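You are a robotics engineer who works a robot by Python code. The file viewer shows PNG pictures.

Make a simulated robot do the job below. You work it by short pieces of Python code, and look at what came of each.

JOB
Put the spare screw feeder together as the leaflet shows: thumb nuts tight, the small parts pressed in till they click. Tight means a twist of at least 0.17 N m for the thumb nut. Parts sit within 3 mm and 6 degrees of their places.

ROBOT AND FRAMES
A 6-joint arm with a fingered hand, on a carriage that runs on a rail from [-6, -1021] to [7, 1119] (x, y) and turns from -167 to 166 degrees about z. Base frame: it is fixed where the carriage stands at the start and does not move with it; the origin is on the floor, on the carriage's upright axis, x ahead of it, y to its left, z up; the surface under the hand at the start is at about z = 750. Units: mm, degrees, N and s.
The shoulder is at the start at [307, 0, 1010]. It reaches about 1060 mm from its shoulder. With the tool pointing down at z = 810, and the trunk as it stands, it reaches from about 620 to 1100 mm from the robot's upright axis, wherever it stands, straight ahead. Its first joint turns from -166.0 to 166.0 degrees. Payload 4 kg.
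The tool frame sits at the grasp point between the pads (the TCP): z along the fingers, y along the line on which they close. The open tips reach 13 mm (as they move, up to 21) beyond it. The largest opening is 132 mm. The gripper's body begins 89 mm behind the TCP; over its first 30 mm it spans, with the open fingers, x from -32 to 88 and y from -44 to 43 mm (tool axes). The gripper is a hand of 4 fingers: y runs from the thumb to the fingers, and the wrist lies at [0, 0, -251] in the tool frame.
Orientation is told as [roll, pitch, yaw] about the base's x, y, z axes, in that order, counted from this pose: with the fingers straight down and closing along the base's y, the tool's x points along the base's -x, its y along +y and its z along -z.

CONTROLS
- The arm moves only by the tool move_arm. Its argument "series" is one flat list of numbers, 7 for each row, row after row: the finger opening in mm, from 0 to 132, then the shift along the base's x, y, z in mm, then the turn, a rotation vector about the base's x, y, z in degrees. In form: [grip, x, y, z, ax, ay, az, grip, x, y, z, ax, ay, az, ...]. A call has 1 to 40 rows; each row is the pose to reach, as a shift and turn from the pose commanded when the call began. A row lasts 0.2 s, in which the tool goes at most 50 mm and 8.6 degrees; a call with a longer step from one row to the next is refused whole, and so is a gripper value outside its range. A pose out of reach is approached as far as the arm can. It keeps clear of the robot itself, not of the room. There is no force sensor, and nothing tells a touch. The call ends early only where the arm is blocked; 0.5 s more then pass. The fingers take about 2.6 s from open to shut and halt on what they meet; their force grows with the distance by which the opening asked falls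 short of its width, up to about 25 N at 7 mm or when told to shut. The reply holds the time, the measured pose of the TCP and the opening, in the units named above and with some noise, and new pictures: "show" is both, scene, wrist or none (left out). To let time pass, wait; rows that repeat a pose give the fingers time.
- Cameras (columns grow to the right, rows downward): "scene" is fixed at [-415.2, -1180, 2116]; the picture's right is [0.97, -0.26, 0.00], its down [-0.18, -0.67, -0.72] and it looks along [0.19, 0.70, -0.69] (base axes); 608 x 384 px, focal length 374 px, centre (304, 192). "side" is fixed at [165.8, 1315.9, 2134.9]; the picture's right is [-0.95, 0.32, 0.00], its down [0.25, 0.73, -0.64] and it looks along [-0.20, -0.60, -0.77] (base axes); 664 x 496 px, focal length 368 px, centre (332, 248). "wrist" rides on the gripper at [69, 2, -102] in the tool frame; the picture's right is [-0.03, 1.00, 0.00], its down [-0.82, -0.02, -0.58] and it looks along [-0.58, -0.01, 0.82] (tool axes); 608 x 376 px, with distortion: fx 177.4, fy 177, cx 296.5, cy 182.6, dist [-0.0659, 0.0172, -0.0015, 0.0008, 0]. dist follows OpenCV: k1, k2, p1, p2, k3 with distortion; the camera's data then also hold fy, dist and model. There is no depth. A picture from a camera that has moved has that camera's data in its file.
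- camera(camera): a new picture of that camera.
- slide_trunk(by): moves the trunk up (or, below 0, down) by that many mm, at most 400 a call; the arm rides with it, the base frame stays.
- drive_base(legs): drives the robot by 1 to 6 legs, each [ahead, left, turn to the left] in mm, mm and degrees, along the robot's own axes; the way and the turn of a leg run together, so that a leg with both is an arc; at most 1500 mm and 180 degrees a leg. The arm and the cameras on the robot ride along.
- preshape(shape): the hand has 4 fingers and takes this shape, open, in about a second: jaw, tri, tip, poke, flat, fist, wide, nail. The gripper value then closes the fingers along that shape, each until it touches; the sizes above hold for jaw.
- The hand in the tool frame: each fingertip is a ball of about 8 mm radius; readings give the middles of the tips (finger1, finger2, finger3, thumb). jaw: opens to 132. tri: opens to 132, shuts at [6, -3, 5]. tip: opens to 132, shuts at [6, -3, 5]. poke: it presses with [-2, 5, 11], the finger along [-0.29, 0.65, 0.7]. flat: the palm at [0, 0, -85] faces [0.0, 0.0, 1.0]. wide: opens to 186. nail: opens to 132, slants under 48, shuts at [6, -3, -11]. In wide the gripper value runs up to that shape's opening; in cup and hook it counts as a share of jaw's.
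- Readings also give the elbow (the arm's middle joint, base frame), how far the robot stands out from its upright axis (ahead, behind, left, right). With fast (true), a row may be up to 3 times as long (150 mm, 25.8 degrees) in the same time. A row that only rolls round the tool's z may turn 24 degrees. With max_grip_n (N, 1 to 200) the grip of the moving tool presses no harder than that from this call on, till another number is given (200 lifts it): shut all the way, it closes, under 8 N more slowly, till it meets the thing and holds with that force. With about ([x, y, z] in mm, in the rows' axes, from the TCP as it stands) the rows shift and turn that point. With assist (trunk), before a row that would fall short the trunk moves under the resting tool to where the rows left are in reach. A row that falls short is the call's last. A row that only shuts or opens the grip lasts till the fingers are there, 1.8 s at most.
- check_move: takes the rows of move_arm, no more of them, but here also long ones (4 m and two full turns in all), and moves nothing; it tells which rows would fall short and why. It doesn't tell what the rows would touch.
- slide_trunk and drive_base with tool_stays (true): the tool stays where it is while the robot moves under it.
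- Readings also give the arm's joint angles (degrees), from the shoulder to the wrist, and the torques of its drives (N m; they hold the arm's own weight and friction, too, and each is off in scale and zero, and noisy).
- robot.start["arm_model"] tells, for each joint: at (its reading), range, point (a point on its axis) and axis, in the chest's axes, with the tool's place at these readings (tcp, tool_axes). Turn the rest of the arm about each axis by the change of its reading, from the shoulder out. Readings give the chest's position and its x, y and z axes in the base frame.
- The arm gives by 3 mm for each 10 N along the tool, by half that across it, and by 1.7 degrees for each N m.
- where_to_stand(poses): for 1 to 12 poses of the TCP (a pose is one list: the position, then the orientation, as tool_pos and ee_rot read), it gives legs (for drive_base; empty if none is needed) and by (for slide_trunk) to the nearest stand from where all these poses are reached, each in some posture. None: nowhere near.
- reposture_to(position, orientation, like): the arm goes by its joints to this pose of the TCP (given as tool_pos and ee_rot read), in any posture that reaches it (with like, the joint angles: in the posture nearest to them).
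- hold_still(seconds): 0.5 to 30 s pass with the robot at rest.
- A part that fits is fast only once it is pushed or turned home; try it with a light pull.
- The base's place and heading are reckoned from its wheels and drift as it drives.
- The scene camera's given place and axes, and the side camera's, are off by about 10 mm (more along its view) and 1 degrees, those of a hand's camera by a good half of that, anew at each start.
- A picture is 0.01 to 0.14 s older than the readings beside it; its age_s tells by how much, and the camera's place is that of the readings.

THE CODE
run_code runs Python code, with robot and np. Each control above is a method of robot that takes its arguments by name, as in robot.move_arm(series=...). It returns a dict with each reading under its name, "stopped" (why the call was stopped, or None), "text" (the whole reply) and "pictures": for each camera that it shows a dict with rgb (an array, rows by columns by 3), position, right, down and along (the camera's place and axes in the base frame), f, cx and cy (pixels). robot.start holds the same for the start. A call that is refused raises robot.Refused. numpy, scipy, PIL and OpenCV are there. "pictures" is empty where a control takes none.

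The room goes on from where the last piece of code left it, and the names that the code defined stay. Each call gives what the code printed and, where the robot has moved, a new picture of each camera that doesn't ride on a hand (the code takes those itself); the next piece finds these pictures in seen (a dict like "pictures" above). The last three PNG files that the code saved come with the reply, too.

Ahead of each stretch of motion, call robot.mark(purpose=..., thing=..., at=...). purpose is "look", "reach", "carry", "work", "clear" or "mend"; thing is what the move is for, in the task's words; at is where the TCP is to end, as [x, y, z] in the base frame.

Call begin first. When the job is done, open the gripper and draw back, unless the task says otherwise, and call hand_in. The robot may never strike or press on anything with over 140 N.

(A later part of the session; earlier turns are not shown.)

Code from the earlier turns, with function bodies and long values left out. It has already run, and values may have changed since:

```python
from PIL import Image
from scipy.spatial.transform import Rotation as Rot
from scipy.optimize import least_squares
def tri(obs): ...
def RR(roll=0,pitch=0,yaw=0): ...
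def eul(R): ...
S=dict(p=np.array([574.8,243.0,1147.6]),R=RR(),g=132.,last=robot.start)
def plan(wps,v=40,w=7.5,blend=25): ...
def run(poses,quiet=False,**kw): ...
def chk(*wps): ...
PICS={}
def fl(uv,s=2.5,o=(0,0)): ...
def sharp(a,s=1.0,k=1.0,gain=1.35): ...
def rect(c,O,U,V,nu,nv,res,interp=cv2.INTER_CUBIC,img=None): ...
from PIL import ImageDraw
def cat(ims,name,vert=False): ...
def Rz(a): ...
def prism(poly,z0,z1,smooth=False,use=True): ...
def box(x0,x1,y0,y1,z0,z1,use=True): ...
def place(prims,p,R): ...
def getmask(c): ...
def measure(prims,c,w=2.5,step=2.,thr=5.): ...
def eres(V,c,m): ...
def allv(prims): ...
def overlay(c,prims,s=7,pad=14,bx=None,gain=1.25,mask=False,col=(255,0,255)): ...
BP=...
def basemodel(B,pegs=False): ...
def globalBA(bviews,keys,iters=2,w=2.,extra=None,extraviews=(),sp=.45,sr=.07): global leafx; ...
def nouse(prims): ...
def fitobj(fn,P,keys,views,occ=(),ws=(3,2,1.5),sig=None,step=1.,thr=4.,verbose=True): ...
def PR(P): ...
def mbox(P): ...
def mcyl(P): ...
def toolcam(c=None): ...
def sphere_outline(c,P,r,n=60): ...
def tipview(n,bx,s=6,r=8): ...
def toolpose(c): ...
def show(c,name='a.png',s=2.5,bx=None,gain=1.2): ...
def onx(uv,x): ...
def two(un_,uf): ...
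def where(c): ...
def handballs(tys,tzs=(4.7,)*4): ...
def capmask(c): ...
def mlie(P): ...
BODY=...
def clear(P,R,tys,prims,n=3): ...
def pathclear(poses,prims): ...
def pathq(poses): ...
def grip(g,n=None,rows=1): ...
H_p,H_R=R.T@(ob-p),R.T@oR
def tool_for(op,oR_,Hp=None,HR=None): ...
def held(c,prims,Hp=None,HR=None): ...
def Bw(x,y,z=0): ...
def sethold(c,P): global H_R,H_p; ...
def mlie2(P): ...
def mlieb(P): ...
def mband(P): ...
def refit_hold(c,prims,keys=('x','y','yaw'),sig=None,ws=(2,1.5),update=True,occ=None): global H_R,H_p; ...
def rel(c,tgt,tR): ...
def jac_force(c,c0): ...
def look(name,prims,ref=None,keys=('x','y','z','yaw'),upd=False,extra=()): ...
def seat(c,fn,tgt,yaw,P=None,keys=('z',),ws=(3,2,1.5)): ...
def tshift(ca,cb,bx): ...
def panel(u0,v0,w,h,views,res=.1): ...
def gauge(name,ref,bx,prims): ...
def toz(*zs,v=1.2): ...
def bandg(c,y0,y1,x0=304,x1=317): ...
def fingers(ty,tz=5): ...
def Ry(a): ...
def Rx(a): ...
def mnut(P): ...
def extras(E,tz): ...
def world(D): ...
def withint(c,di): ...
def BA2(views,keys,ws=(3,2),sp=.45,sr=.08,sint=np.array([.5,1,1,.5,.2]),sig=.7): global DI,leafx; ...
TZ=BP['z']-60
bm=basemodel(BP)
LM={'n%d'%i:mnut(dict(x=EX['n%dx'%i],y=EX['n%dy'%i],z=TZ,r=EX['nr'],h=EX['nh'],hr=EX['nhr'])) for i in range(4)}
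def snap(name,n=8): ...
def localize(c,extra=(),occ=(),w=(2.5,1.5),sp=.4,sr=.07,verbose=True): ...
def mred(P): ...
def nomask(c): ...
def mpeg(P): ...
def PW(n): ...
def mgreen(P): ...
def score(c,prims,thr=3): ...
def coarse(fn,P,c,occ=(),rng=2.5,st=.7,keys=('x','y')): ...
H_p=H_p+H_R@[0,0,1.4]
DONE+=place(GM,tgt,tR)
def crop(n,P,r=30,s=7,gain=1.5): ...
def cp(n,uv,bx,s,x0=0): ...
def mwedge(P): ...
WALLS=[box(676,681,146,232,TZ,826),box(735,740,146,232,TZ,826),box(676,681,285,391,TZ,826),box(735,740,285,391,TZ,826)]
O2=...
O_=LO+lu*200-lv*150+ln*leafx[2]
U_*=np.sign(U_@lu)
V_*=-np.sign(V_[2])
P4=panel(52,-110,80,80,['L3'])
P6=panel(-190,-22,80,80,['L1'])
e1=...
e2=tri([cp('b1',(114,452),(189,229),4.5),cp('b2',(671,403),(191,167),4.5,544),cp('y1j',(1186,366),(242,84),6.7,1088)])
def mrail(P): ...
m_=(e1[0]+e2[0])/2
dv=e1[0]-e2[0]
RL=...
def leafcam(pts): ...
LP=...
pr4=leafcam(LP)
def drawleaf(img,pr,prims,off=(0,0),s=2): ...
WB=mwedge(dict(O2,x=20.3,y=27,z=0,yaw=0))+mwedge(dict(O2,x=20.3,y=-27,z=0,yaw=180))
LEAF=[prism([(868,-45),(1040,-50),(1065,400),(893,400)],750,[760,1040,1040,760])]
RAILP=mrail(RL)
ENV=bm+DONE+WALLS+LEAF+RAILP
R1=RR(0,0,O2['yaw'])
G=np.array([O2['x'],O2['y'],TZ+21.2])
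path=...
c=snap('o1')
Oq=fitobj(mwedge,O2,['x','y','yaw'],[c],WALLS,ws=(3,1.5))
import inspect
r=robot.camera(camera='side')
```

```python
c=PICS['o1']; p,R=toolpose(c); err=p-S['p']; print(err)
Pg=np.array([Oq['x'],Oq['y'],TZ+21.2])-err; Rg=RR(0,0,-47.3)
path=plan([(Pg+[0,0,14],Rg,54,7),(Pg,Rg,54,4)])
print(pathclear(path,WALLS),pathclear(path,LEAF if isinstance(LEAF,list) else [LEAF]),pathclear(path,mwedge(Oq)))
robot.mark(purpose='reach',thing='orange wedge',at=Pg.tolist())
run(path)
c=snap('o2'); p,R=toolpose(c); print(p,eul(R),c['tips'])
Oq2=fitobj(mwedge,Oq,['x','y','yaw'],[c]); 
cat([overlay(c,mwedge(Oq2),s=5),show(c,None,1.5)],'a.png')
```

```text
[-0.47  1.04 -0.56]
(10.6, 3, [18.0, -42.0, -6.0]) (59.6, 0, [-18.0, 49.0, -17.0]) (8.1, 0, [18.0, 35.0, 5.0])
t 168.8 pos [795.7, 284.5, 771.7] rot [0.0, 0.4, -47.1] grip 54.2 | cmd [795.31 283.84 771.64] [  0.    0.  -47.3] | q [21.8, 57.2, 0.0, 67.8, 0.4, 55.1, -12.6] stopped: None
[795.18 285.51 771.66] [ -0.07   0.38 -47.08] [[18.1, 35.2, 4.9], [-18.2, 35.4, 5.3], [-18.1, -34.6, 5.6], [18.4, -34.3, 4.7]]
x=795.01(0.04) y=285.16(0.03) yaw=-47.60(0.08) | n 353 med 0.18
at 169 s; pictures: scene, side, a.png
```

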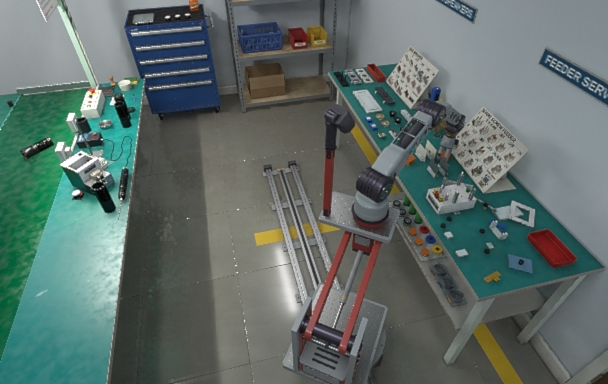

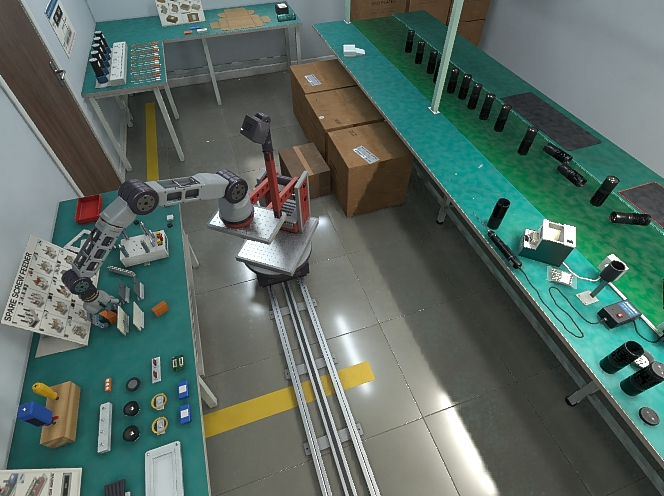

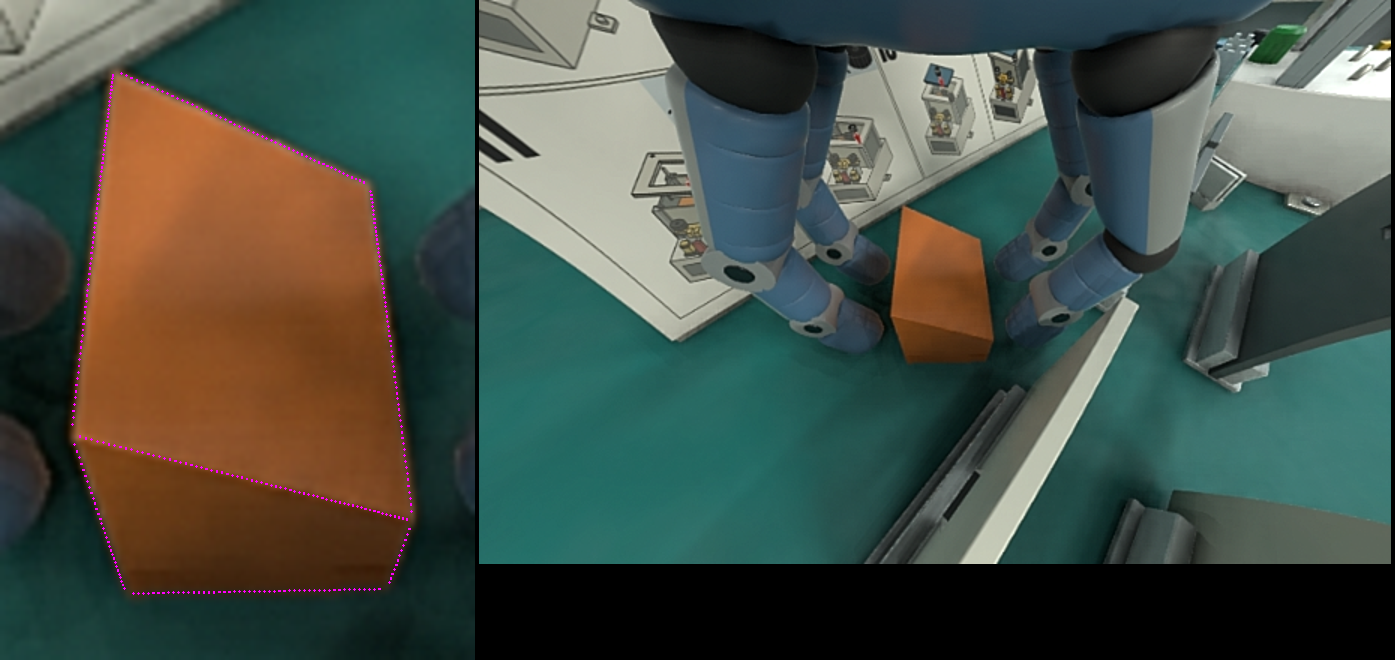

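```python
grip(22,20)
c=snap('o3'); p,R=toolpose(c); print(p,eul(R),c['tips'])
Oq3=fitobj(mwedge,Oq2,['x','y','z','yaw','rx','ry'],[c],sig=dict(z=1,rx=1,ry=1)); sethold(c,Oq3)
W2=mwedge(dict(Oq3,x=0,y=0,z=0,yaw=0,rx=0,ry=0))
cat([overlay(c,mwedge(Oq3),s=5),show(c,None,1.5)],'a.png')
```

```text
t 169.9 pos [795.7, 284.5, 771.6] rot [0.0, 0.3, -47.1] grip 33.1 | cmd [795.31 283.84 771.64] [  0.    0.  -47.3] | q [21.8, 57.2, 0.0, 67.8, 0.4, 55.0, -12.6] stopped: None
tips [[18.1, 24.7, 5.3], [-18.1, 24.3, 4.4], [-18.7, -22.6, 5.4], [17.9, -23.8, 4.6]]
[795.22 285.43 771.6 ] [ -0.06   0.33 -47.08] [[18.1, 24.7, 5.3], [-18.1, 24.3, 4.4], [-18.7, -22.6, 5.4], [17.9, -23.8, 4.6]]
Traceback (most recent call last):
  File "code92", line 3, in <module>
    Oq3=fitobj(mwedge,Oq2,['x','y','z','yaw','rx','ry'],[c],sig=dict(z=1,rx=1,ry=1)); sethold(c,Oq3)
  File "code20", line 4, in fitobj
    P=dict(P); occ=nouse(list(occ)); cs=[PICS[v] if isinstance(v,str) else v for v in views]; p0=np.array([P[k] for k in keys],float); sg=np.array([(sig or {}).get(k,3.) for k in keys])
                                                                                                           ~^^^
KeyError: 'rx'
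at 170 s; pictures: scene, side
```

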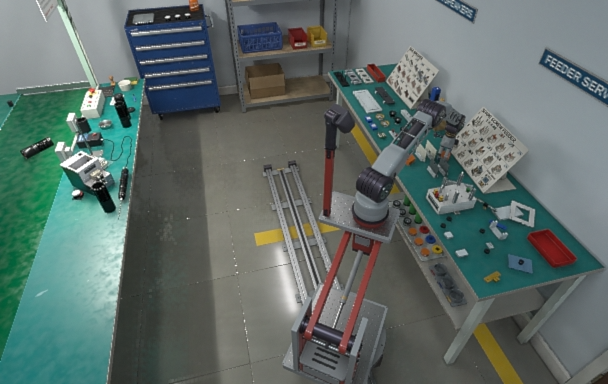

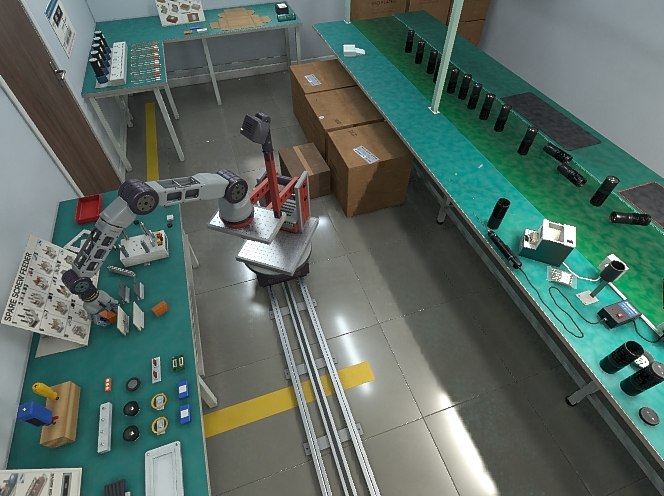

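```python
Oq3=fitobj(mwedge,dict(Oq2,rx=0,ry=0),['x','y','z','yaw','rx','ry'],[c],sig=dict(z=1,rx=1,ry=1)); sethold(c,Oq3)
W2=mwedge(dict(Oq3,x=0,y=0,z=0,yaw=0,rx=0,ry=0))
cat([overlay(c,mwedge(Oq3),s=5),show(c,None,1.5)],'a.png')
tgt=Bw(20.3,-27,0); tR=Rz(BP['yaw']-180) if np.shape(Rz(0))==(3,3) else None
Pt,Rt=tool_for(tgt,tR); print(tgt,Pt,eul(Rt))
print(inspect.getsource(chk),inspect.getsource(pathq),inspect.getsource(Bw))
LF_=LEAF if isinstance(LEAF,list) else [LEAF]
print([q['v'].round(0).tolist() for q in LF_])
```

```text
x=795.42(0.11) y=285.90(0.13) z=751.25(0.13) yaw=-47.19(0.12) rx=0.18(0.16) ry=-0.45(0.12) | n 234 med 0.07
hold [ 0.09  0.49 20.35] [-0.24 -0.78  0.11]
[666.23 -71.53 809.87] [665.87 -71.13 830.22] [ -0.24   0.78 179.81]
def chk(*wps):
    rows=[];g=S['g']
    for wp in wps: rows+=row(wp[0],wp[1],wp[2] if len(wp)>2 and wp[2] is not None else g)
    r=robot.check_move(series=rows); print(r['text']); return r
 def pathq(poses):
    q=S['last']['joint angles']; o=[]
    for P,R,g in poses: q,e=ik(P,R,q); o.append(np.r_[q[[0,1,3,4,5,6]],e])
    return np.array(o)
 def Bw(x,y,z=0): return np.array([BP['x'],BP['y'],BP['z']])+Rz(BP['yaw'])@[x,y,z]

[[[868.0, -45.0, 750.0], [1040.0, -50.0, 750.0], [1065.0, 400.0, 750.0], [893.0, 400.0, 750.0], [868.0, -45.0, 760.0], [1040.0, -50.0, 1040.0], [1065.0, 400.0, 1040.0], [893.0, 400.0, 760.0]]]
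at 170 s; pictures: a.png
```

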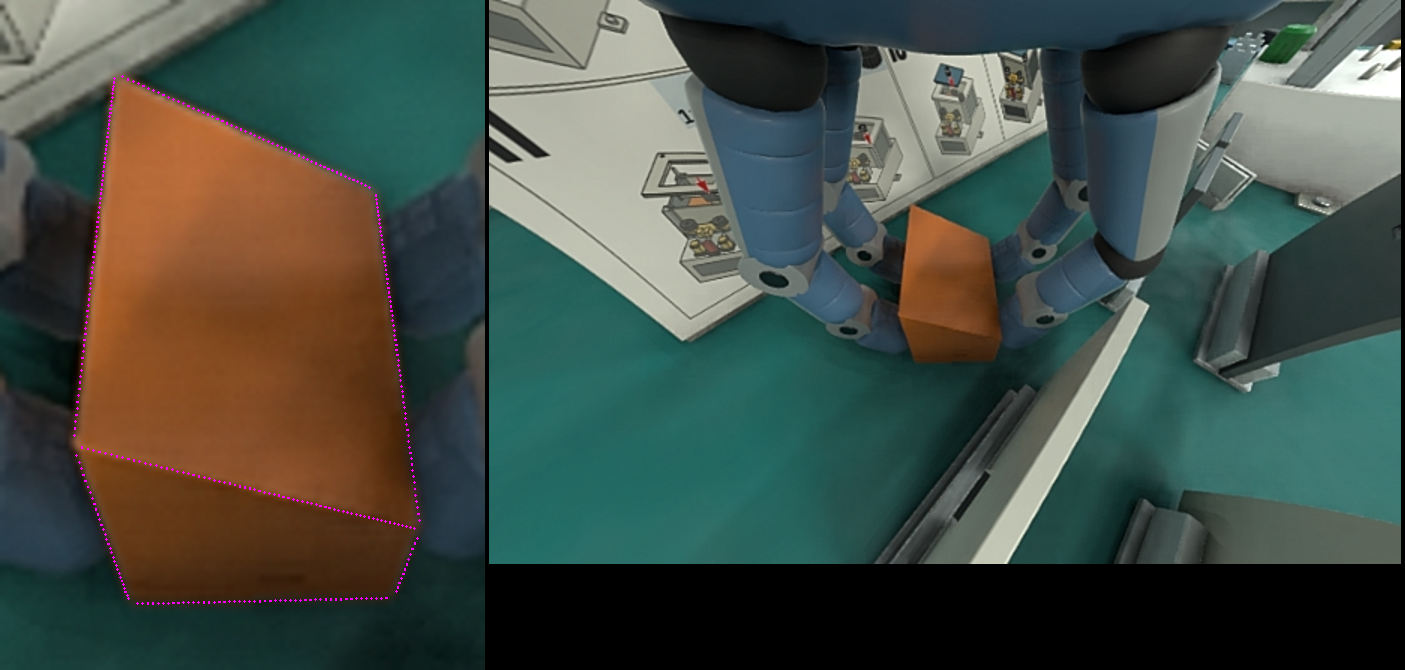

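```python
Pt,Rt=tool_for(tgt,tR); p0=S['p'].copy()
wps=[(p0+[0,0,16],None,None,6),(p0+[0,0,50],None,None,18),(p0+[-8,-12,110],RR(0,0,-55),None,30),([745,150,945],RR(0,0,-100),None,40),([Pt[0]+6,Pt[1]+25,945],RR(0,0,-165),None,35),(Pt+[0,0,98],Rt,None,15),(Pt+[0,0,80],Rt,None,9)]
path=plan(wps,w=8.3); print(len(path),pathclear(path[3:],WALLS),pathclear(path,LF_),pathclear(path,bm)); print(pathq(path)[[0,10,-1]].round(1))
robot.mark(purpose='carry',thing='orange wedge',at=Pt.tolist())
run(path)
c,d,a=look('o4',W2,keys=('x','y','z','yaw'))
cat([overlay(c,held(c,W2)+bm+LM['pegs'],s=2.5,bx=(0,0,608,376))],'a.png')
```

```text
24 (11.6, 3, [18.0, -38.0, -19.0]) (71.7, 0, [-18.0, 36.0, -13.0]) (18.2, 9, [-18.0, 33.0, -10.0])
[[ 21.7  56.7  68.1   0.   55.3 -12.1   0. ]
 [ 28.5  34.7  85.2   0.   60.1  25.    0. ]
 [ 51.8  19.7 114.9   0.3  44.7  90.5   0. ]]
t 175.1 pos [666.0, -69.9, 909.1] rot [-0.4, 0.7, 179.9] grip 33.5 | cmd [665.87 -71.13 910.22] [ -0.24   0.78 179.81] | q [51.9, 19.7, 0.0, 114.9, 0.6, 44.6, 90.1] stopped: None
loc e [ 0.54 -0.18 -0.37  0.02 -0.04  0.06] n 572 med 0.2
tool [666.42 -69.95 908.74] [ -0.41   0.77 179.95] err [ 0.55  1.17 -1.47] [0.17 0.01 0.14]
x=0.27(0.07) y=-0.01(0.04) z=-0.38(0.11) yaw=-0.21(0.11) | n 231 med 0.11
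part rel target [ 0.54  1.23 78.52] rot [0.17 0.01 0.14]
tips [[18.1, 24.2, 3.7], [-18.1, 24.3, 4.4], [-18.7, -22.6, 5.4], [17.9, -23.8, 4.6]]
at 175 s; pictures: scene, side, a.png
```

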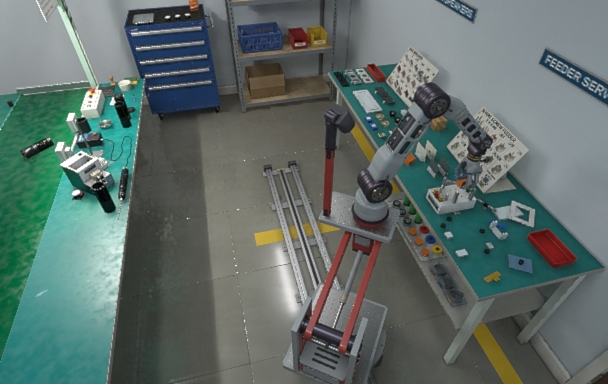

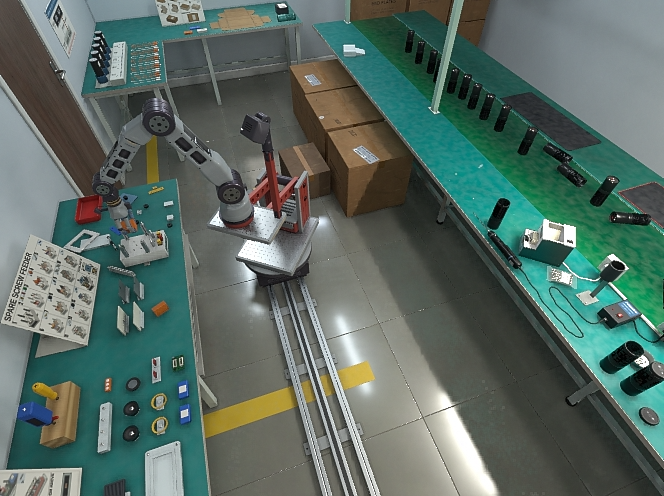

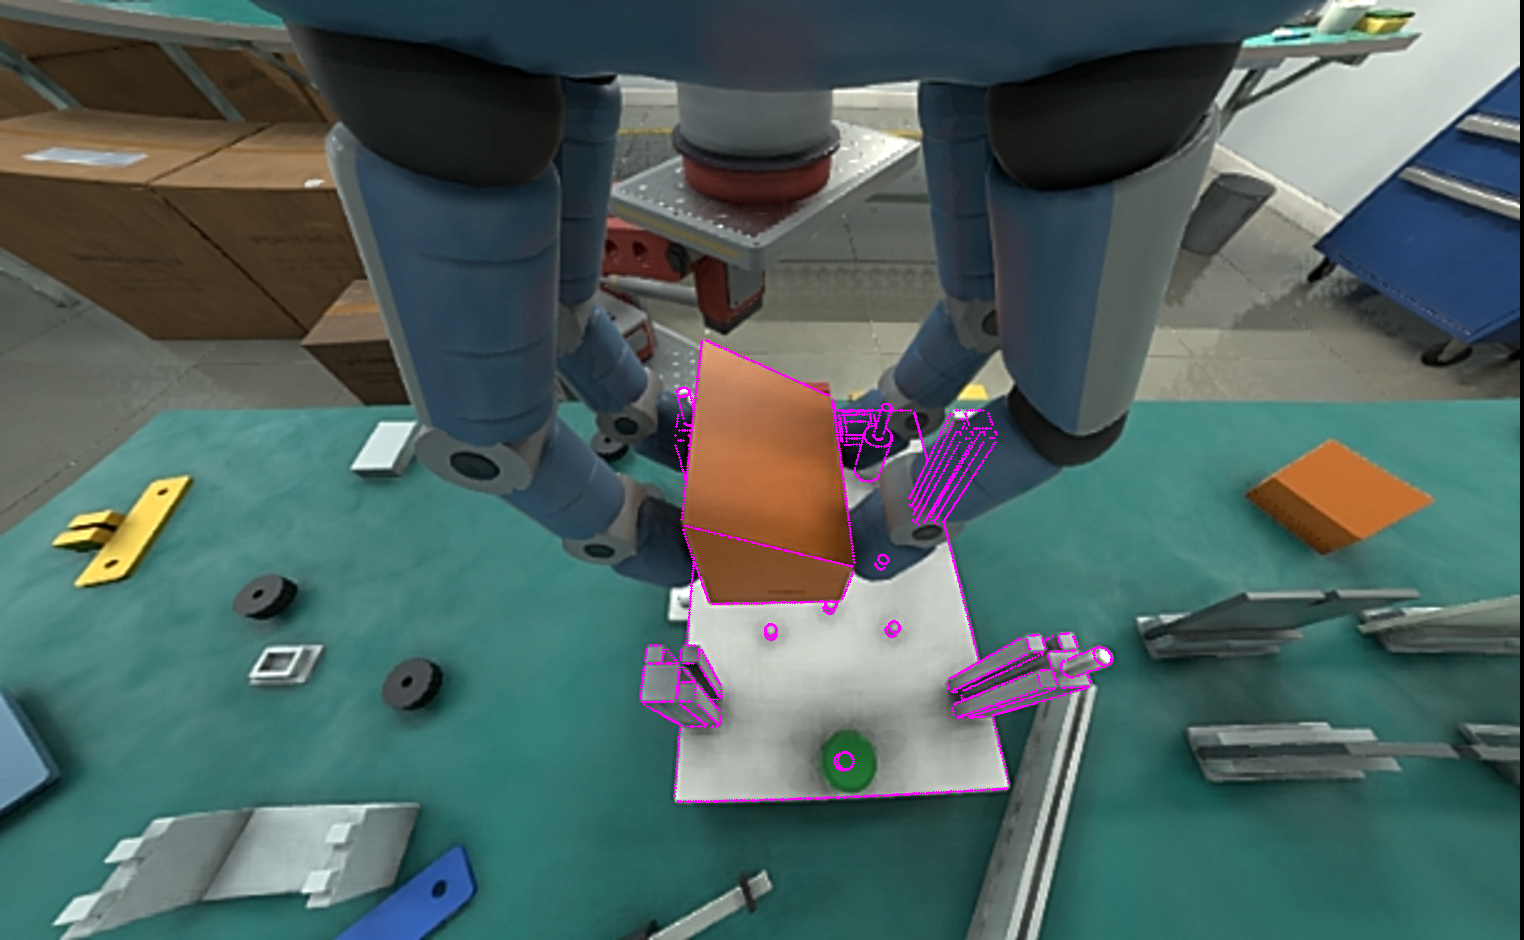

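```python
ims=[]
for n in('o2','o3','o4'):
    c=PICS[n]; p,R=toolpose(c)
    if n=='o2': op,oR=PR(Oq2)
    else: op,oR=p+R@H_p,R@H_R
    O=op+oR@[-28,24,30]; A=rect(c,O,oR@[0,-1,0],oR@[0,0,-1],480,350,.1,img=sharp(c['rgb'],1,1,2.2))[0]
    im=Image.fromarray(A); d=ImageDraw.Draw(im)
    for y in(-18.5,0,18.5): d.line([((24-y)*10,310),((24-y)*10,330)],fill=(0,255,255))
    ims.append(im)
cat(ims,'a.png')
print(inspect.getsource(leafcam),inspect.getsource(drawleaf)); print(O_,U_,V_)
Image.fromarray(panel(0,0,440,330,['L2'],res=.3)).save('b.png')
```

```text
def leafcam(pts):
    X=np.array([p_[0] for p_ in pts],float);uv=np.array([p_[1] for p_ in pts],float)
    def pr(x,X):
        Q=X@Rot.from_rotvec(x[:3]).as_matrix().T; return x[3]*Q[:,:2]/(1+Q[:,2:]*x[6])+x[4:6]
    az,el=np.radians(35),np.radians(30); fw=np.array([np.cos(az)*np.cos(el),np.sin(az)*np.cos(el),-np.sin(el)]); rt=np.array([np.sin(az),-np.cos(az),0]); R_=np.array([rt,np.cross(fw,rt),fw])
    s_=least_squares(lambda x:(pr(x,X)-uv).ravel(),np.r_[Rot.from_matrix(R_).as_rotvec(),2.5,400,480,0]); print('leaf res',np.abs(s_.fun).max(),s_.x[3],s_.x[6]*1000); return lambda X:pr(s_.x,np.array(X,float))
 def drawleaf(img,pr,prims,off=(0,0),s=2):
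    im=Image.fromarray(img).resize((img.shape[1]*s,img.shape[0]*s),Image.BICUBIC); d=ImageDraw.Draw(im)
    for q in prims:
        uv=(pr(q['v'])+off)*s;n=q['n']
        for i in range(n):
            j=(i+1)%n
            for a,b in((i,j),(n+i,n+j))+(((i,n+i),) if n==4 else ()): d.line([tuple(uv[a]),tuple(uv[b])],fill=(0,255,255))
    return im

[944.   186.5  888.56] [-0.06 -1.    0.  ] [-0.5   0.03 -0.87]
at 175 s; pictures: a.png, b.png
```

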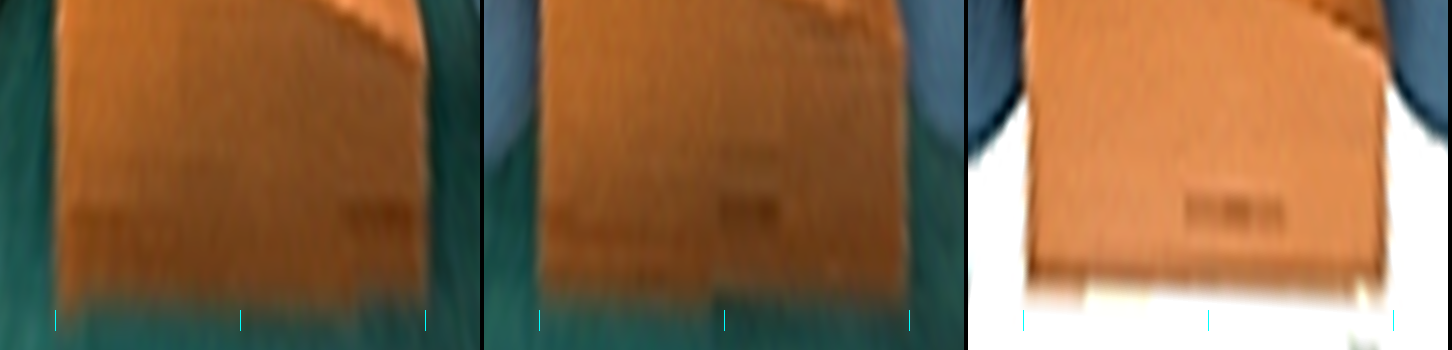

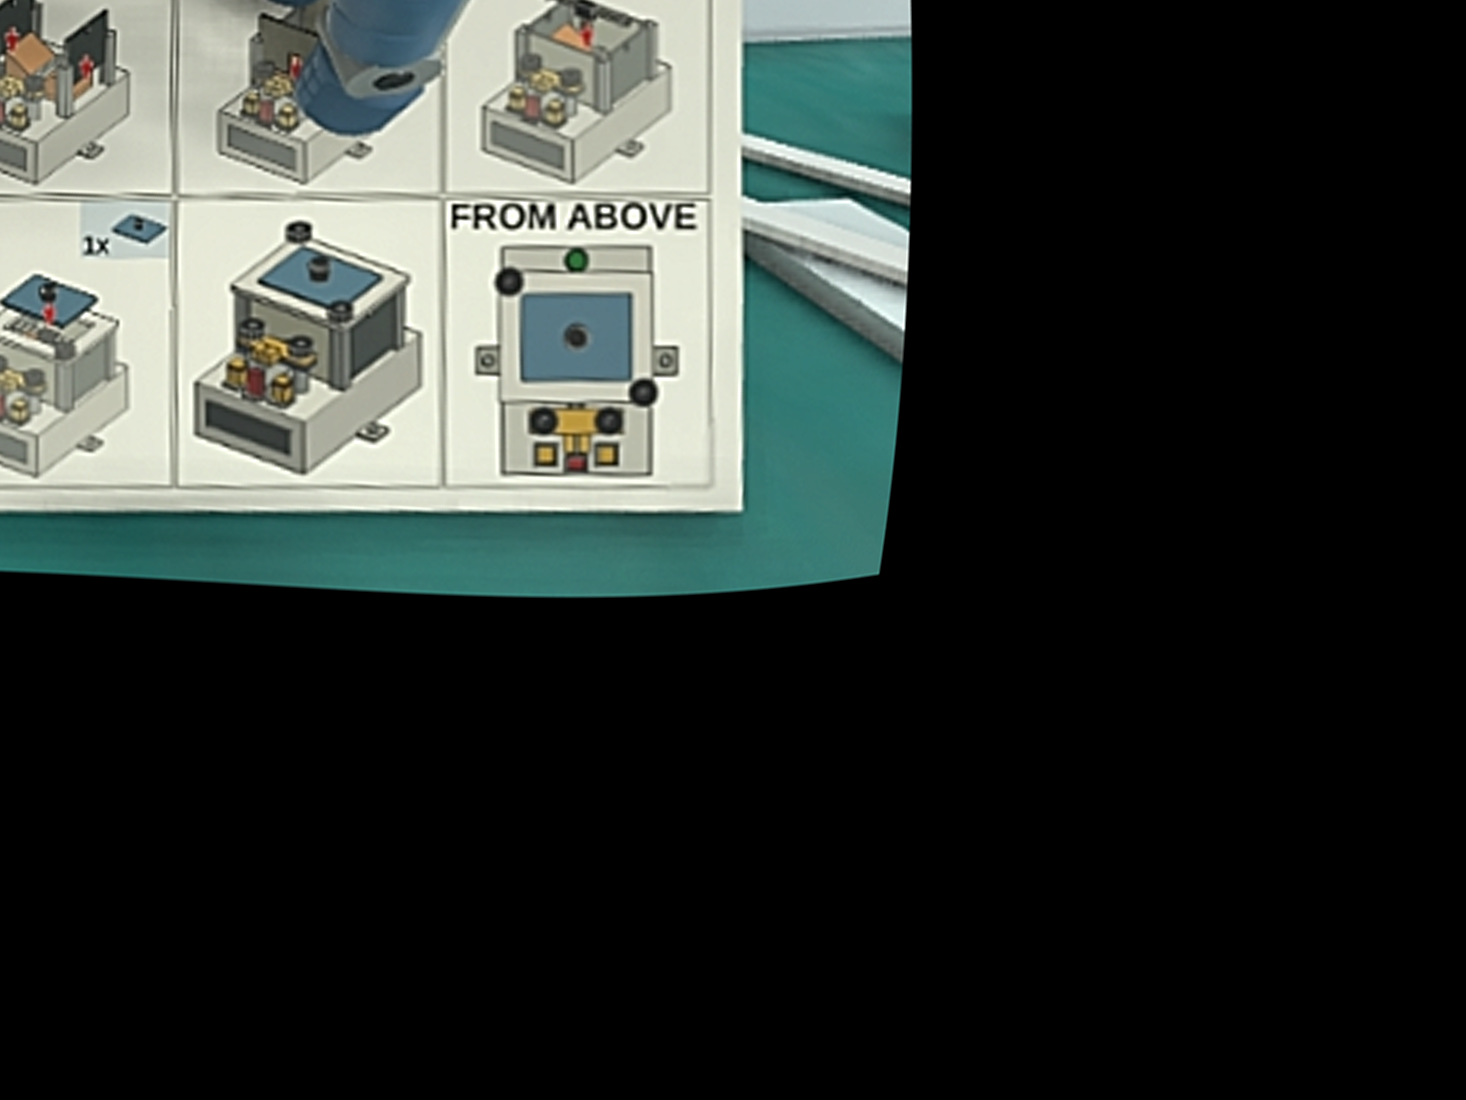

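```python
c=PICS['o4']; refit_hold(c,W2,keys=('x','y','z','yaw'),sig=dict(z=1.5)); p,R=toolpose(c); err=p-S['p']
Pt,Rt=tool_for(tgt,tR); P0=Pt-err*[1,1,0]; zh=Pt[2]
path=plan([(P0+[0,0,24],Rt,None,9),(P0+[0,0,11],Rt,None,4)]); print(pathclear([(a_,b_,33) for a_,b_,_ in path],bm))
run(path)
c,d,a=look('o5',W2,keys=('x','y','z','yaw'))
cat([overlay(c,held(c,W2)+bm+LM['pegs'],s=4,bx=(150,100,490,376))],'a.png')
```

```text
x=0.27(0.07) y=-0.01(0.04) z=-0.38(0.11) yaw=-0.21(0.11) | n 231 med 0.11
(10.6, 6, [-18.0, 36.0, -8.0])
t 177.5 pos [664.1, -70.7, 839.9] rot [-0.3, 0.7, 180.0] grip 33.5 | cmd [665.59 -72.31 841.6 ] [  -0.24    0.78 -179.97] | q [51.9, 26.1, 0.0, 118.0, 0.8, 35.1, 89.8] stopped: None
loc e [ 0.51 -0.33 -0.02  0.08  0.01 -0.02] n 1140 med 0.24
tool [665.43 -70.56 840.07] [  -0.44    0.71 -180.  ] err [-0.16  1.75 -1.53] [ 0.2   0.08 -0.02]
x=0.17(0.12) y=0.11(0.04) z=0.03(0.12) yaw=0.24(0.11) | n 228 med 0.14
part rel target [-0.73  0.65  9.47] rot [ 0.2   0.08 -0.02]
tips [[18.1, 24.2, 3.7], [-18.1, 24.3, 4.4], [-18.7, -22.6, 5.4], [17.9, -23.8, 4.6]]
at 177 s; pictures: scene, side, a.png
```

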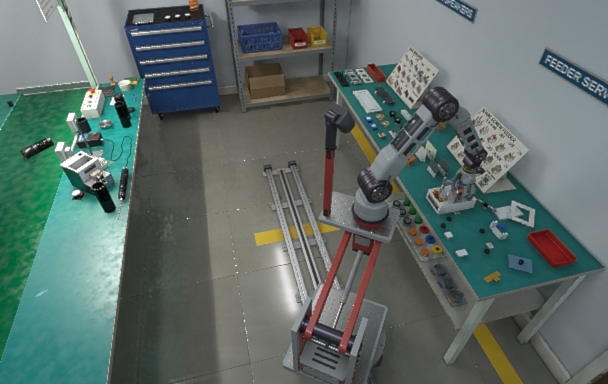

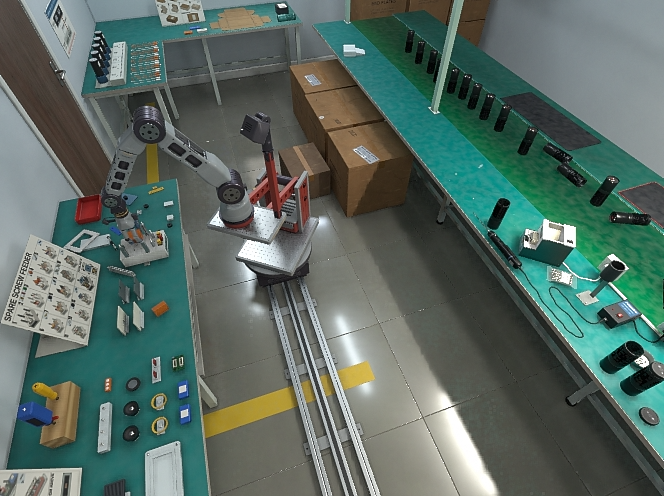

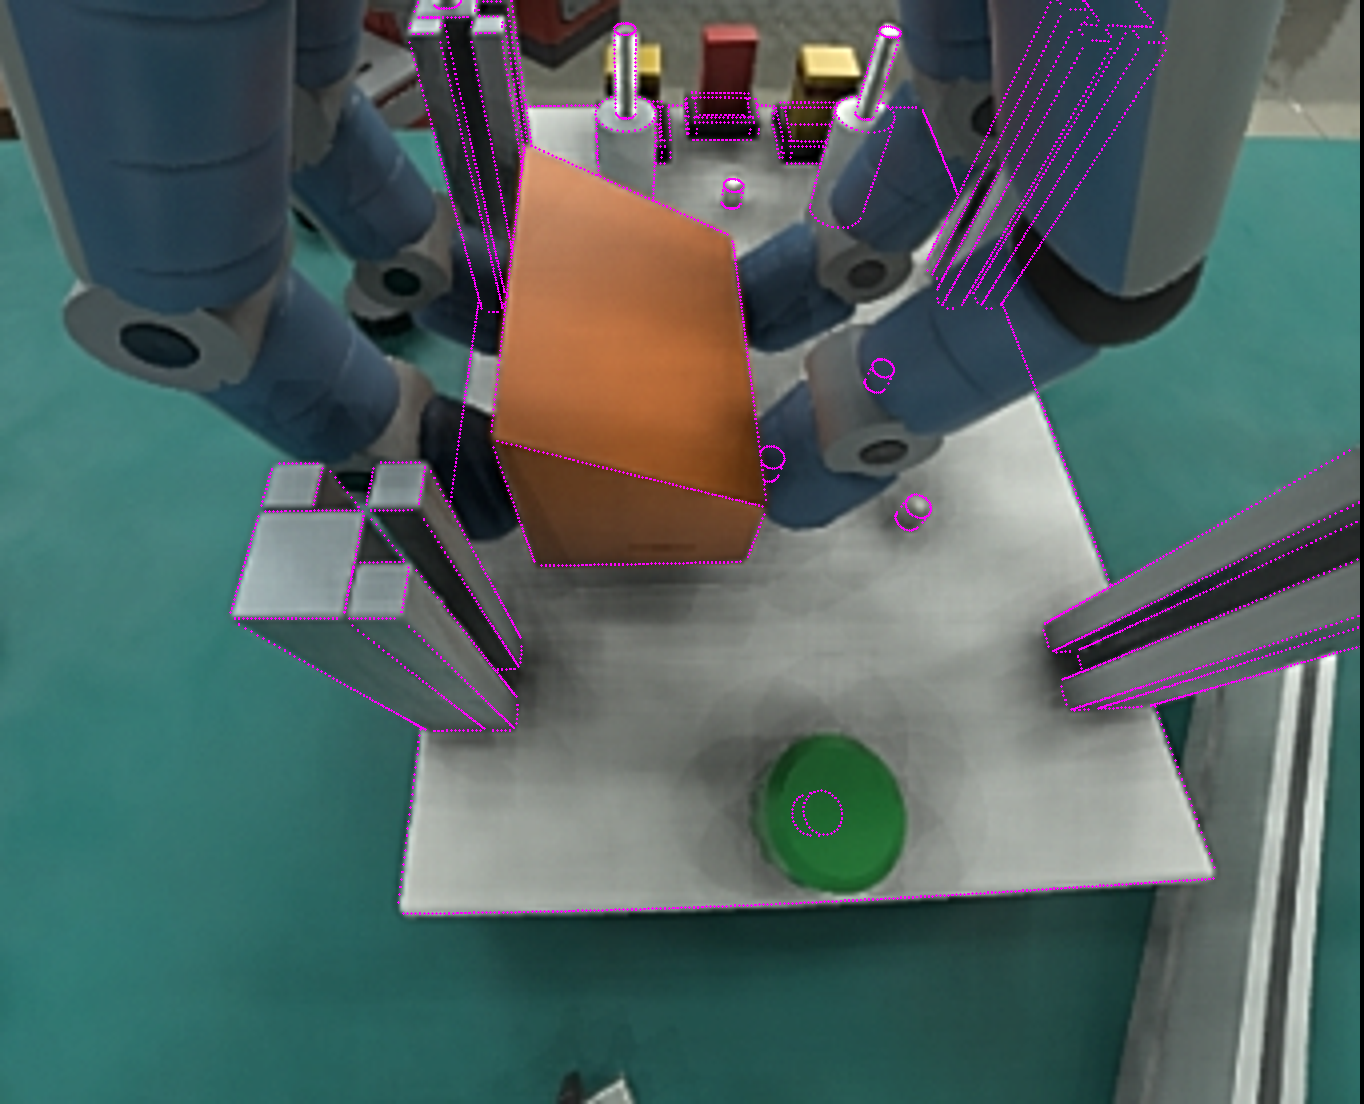

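```python
P0=P0+[.8,-.6,0]; BX=(285,150,325,235)
toz(8.5)
c5=gauge('o6',PICS['o5'],BX,W2)
d=toolpose(c5)[0]+toolpose(c5)[1]@H_p-tgt
if np.hypot(*d[:2])<.55:
    robot.mark(purpose='work',thing='orange wedge',at=[P0[0],P0[1],zh])
    toz(3.5); c=gauge('o7',c5,BX,W2); print(c['tips'])
```

```text
o6 cmd 8.5 rel [0.33 0.41 8.13] shift [-0.33 -0.1 ] F [-0.27  0.2   2.19]
o7 cmd 3.5 rel [ 0.48 -0.31  2.69] shift [1.16 0.43] F [-2.49  0.74 -0.61]
[[18.1, 24.2, 3.7], [-18.1, 24.3, 4.4], [-18.7, -22.6, 5.4], [17.9, -23.8, 4.6]]
at 179 s; pictures: scene, side
```

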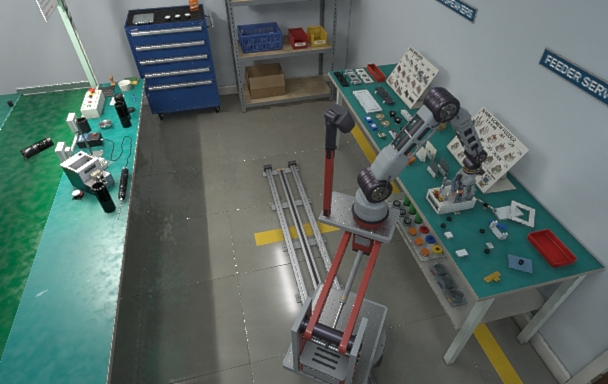

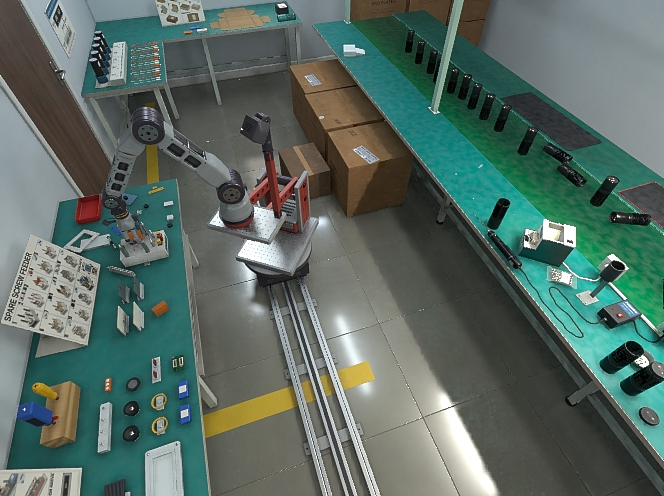

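```python
Pf=refit_hold(c,W2,keys=('x','y','z','yaw','rx','ry'),update=False,sig=dict(z=3,rx=2,ry=2))
if Pf['z']<1.2:
    toz(-2.5); c=gauge('o8',c5,BX,W2); Pf=refit_hold(c,W2,keys=('x','y','z','yaw','rx','ry'),update=False,sig=dict(z=3,rx=2,ry=2)); print(c['tips'])
cat([overlay(c,held(c,W2)+bm,s=5,bx=(230,110,400,290))],'a.png')
```

```text
x=0.23(0.17) y=0.10(0.11) z=0.14(0.16) yaw=0.30(0.14) rx=-0.03(0.20) ry=0.09(0.13) | n 217 med 0.06
o8 cmd -2.5 rel [ 0.5  -0.3  -0.83] shift [ 1.24 -0.09] F [-1.94  0.42  5.78]
x=0.40(0.27) y=0.10(0.12) z=0.28(0.23) yaw=0.33(0.13) rx=0.00(0.20) ry=0.28(0.19) | n 181 med 0.06
[[18.1, 24.2, 3.7], [-18.1, 24.3, 4.4], [-18.7, -22.6, 5.4], [17.9, -23.8, 4.6]]
at 181 s; pictures: scene, side, a.png
```

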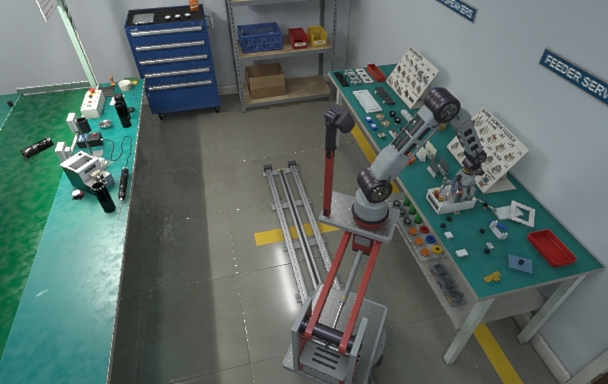

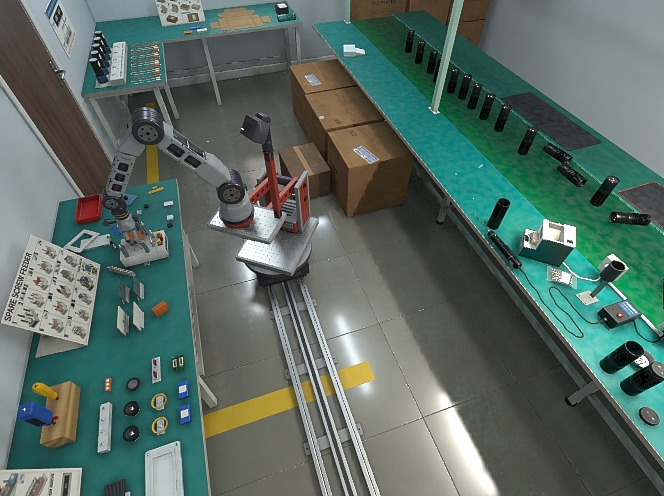

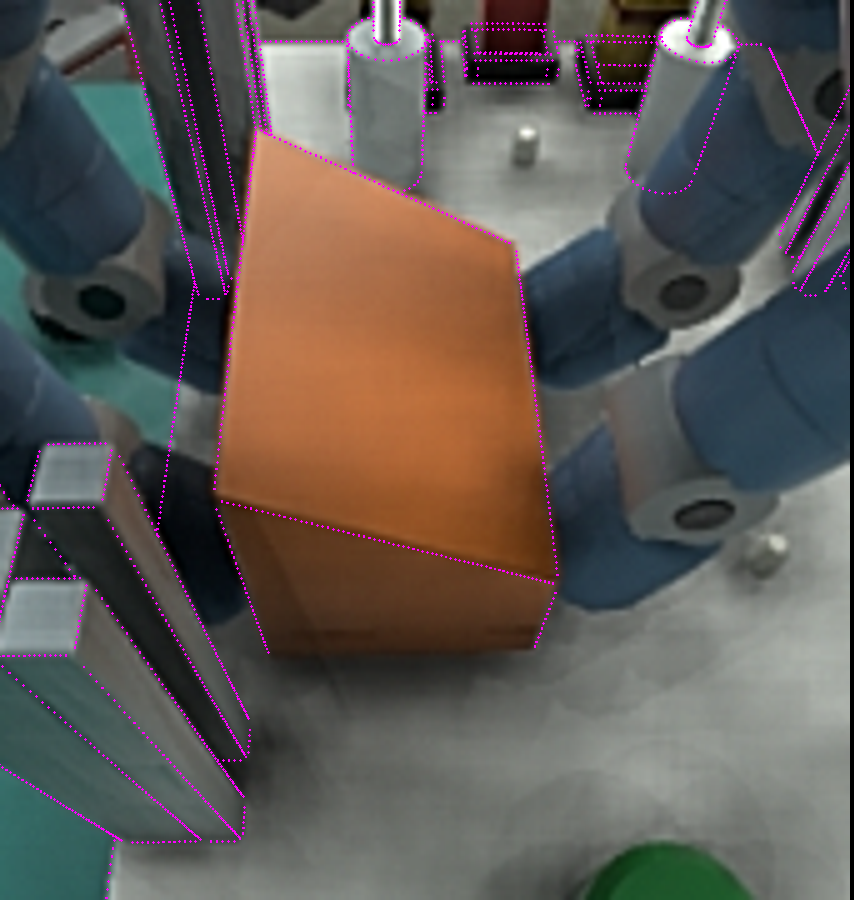

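```python
Image.fromarray(panel(-230,-150,460,310,['L1'],res=.28)).save('a.png')
Image.fromarray(panel(-230,-150,460,310,['L3'],res=.28)).save('b.png')
```

```text
at 181 s; pictures: a.png, b.png
```

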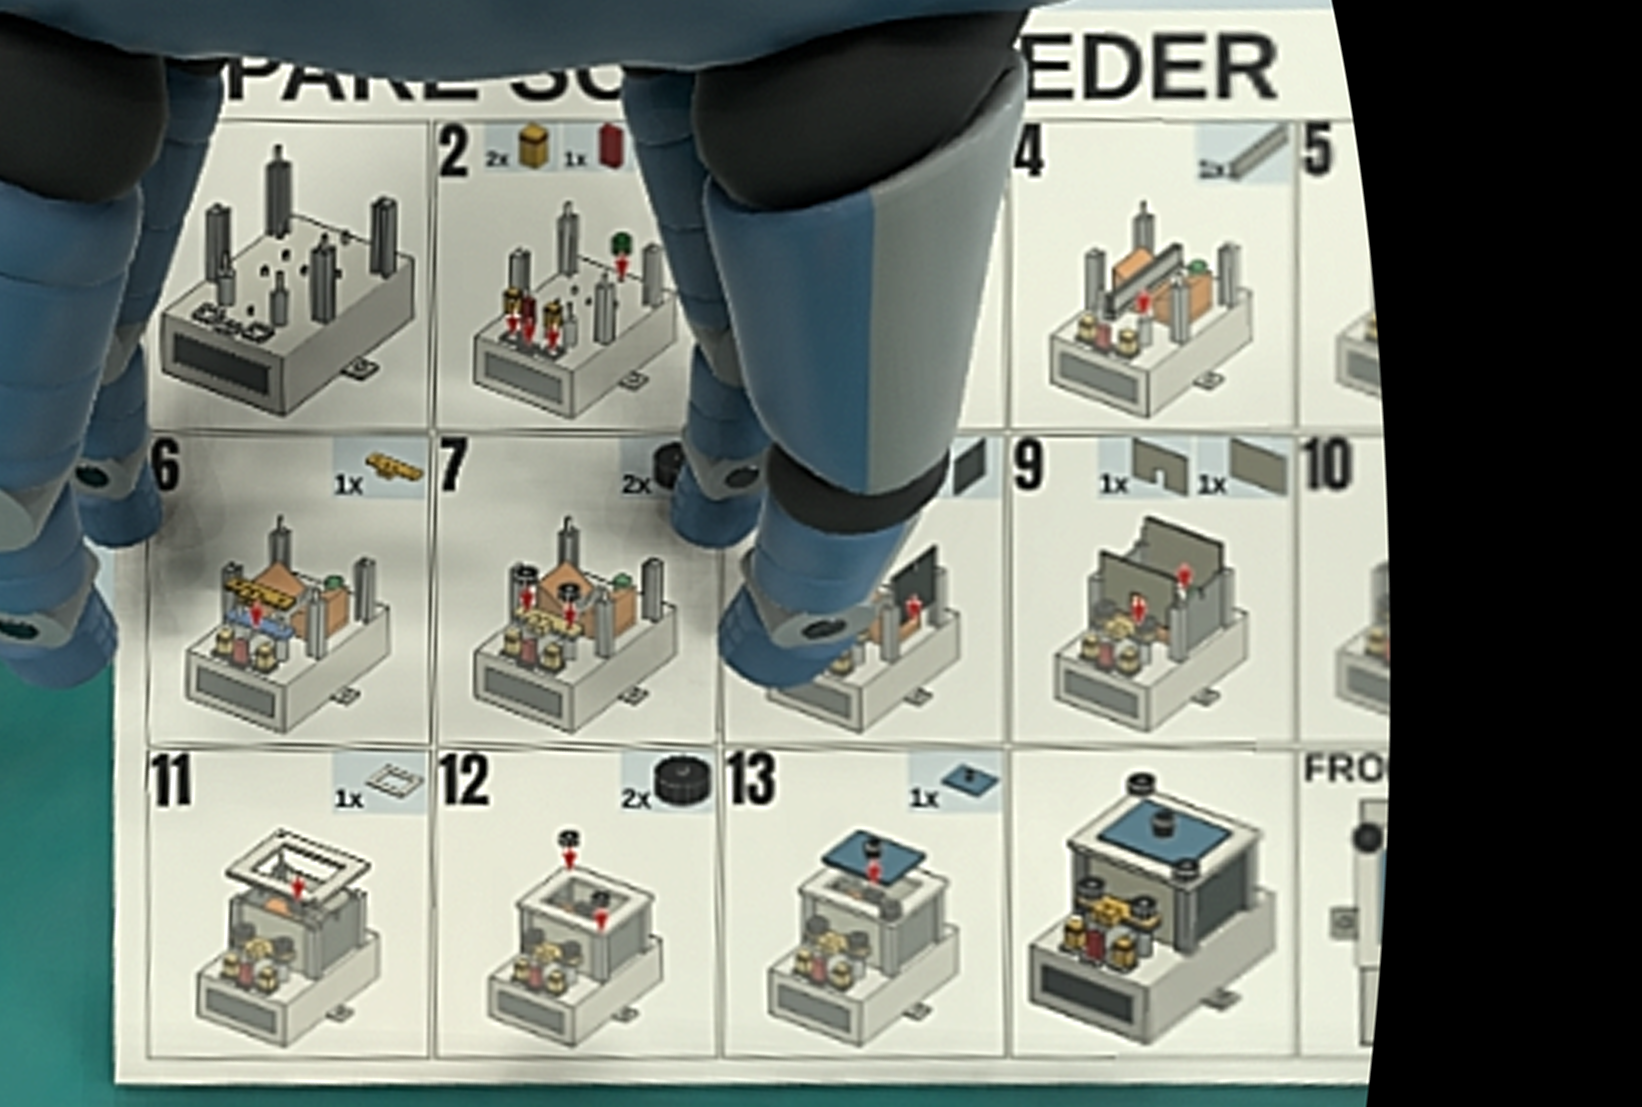

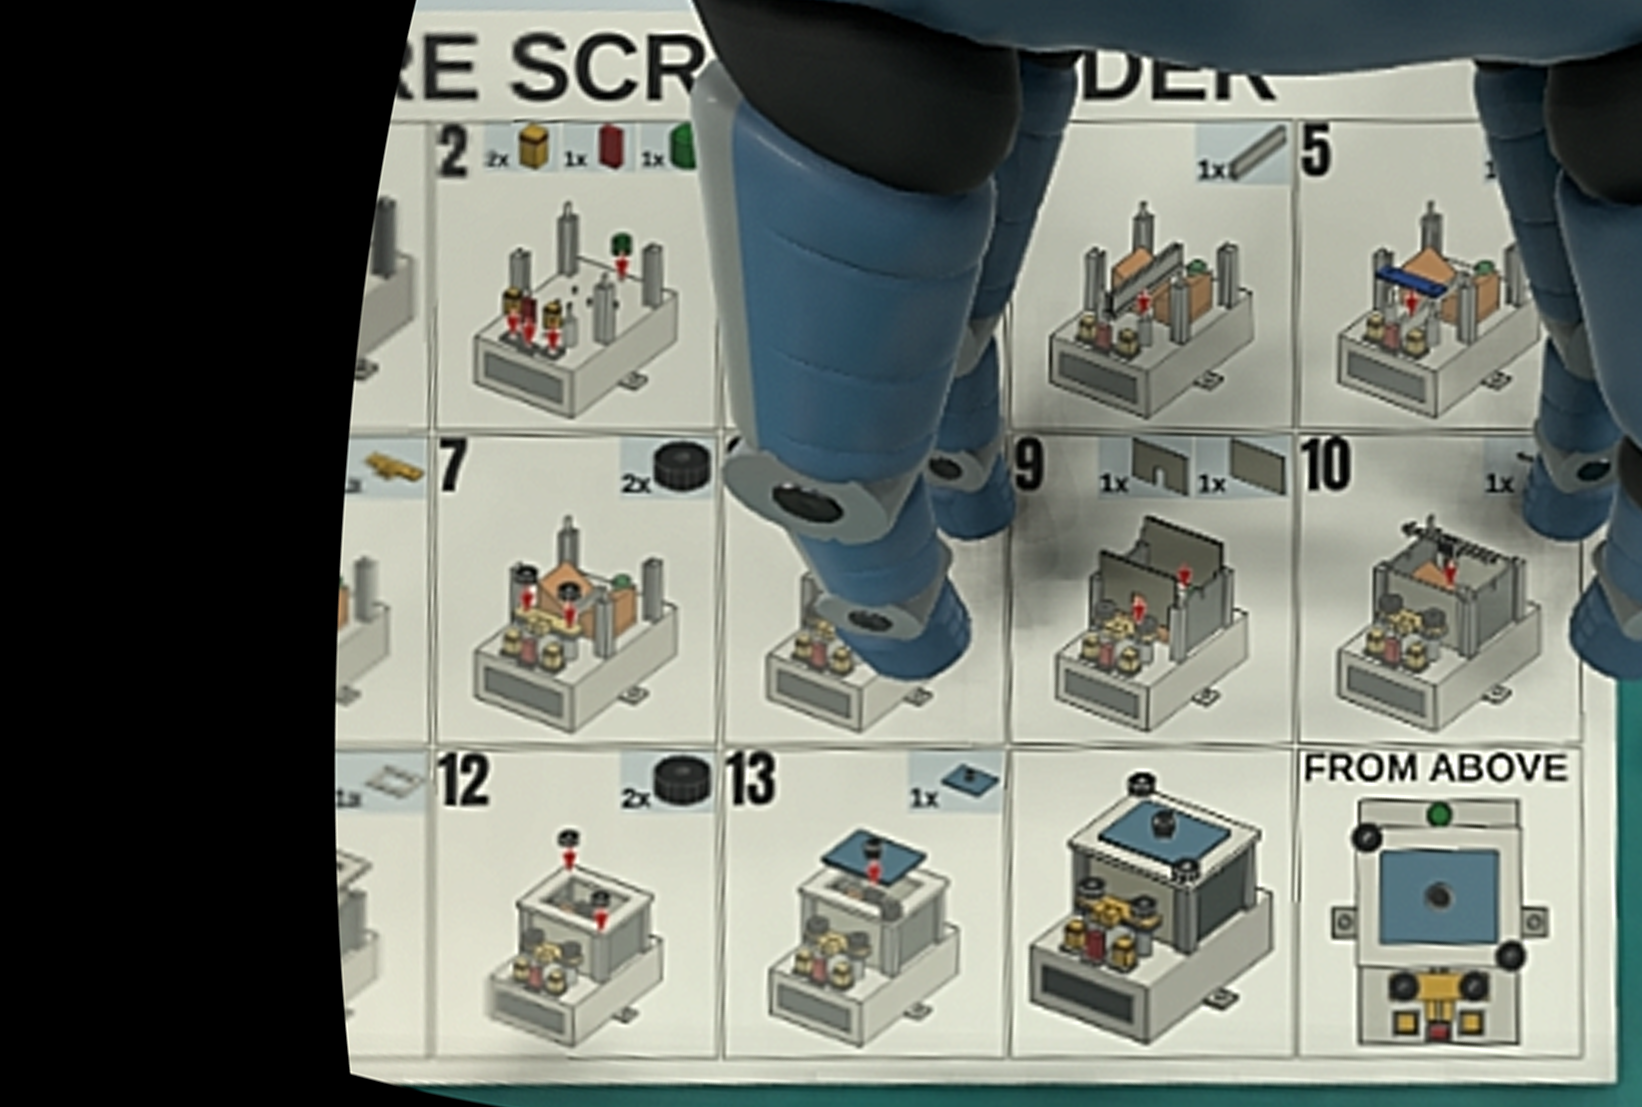

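```python
toz(-6); c=gauge('o9',c5,BX,W2); refit_hold(c,W2,keys=('x','y','z','yaw'),update=False,sig=dict(z=3))
toz(0.3,v=2); c=gauge('o10',c5,BX,W2); refit_hold(c,W2,keys=('x','y','z','yaw'),update=False,sig=dict(z=3))
```

```text
o9 cmd -6.0 rel [ 0.57 -0.27 -1.08] shift [ 1.49 -0.28] F [-5.05  1.32 11.89]
x=0.73(0.10) y=0.17(0.04) z=0.34(0.12) yaw=0.33(0.11) | n 183 med 0.07
o10 cmd 0.3 rel [ 0.4  -0.25 -0.6 ] shift [0.87 0.1 ] F [-0.91  0.12 -1.55]
x=0.67(0.10) y=0.37(0.05) z=0.01(0.12) yaw=0.63(0.13) | n 175 med 0.09
at 183 s; pictures: scene, side
```

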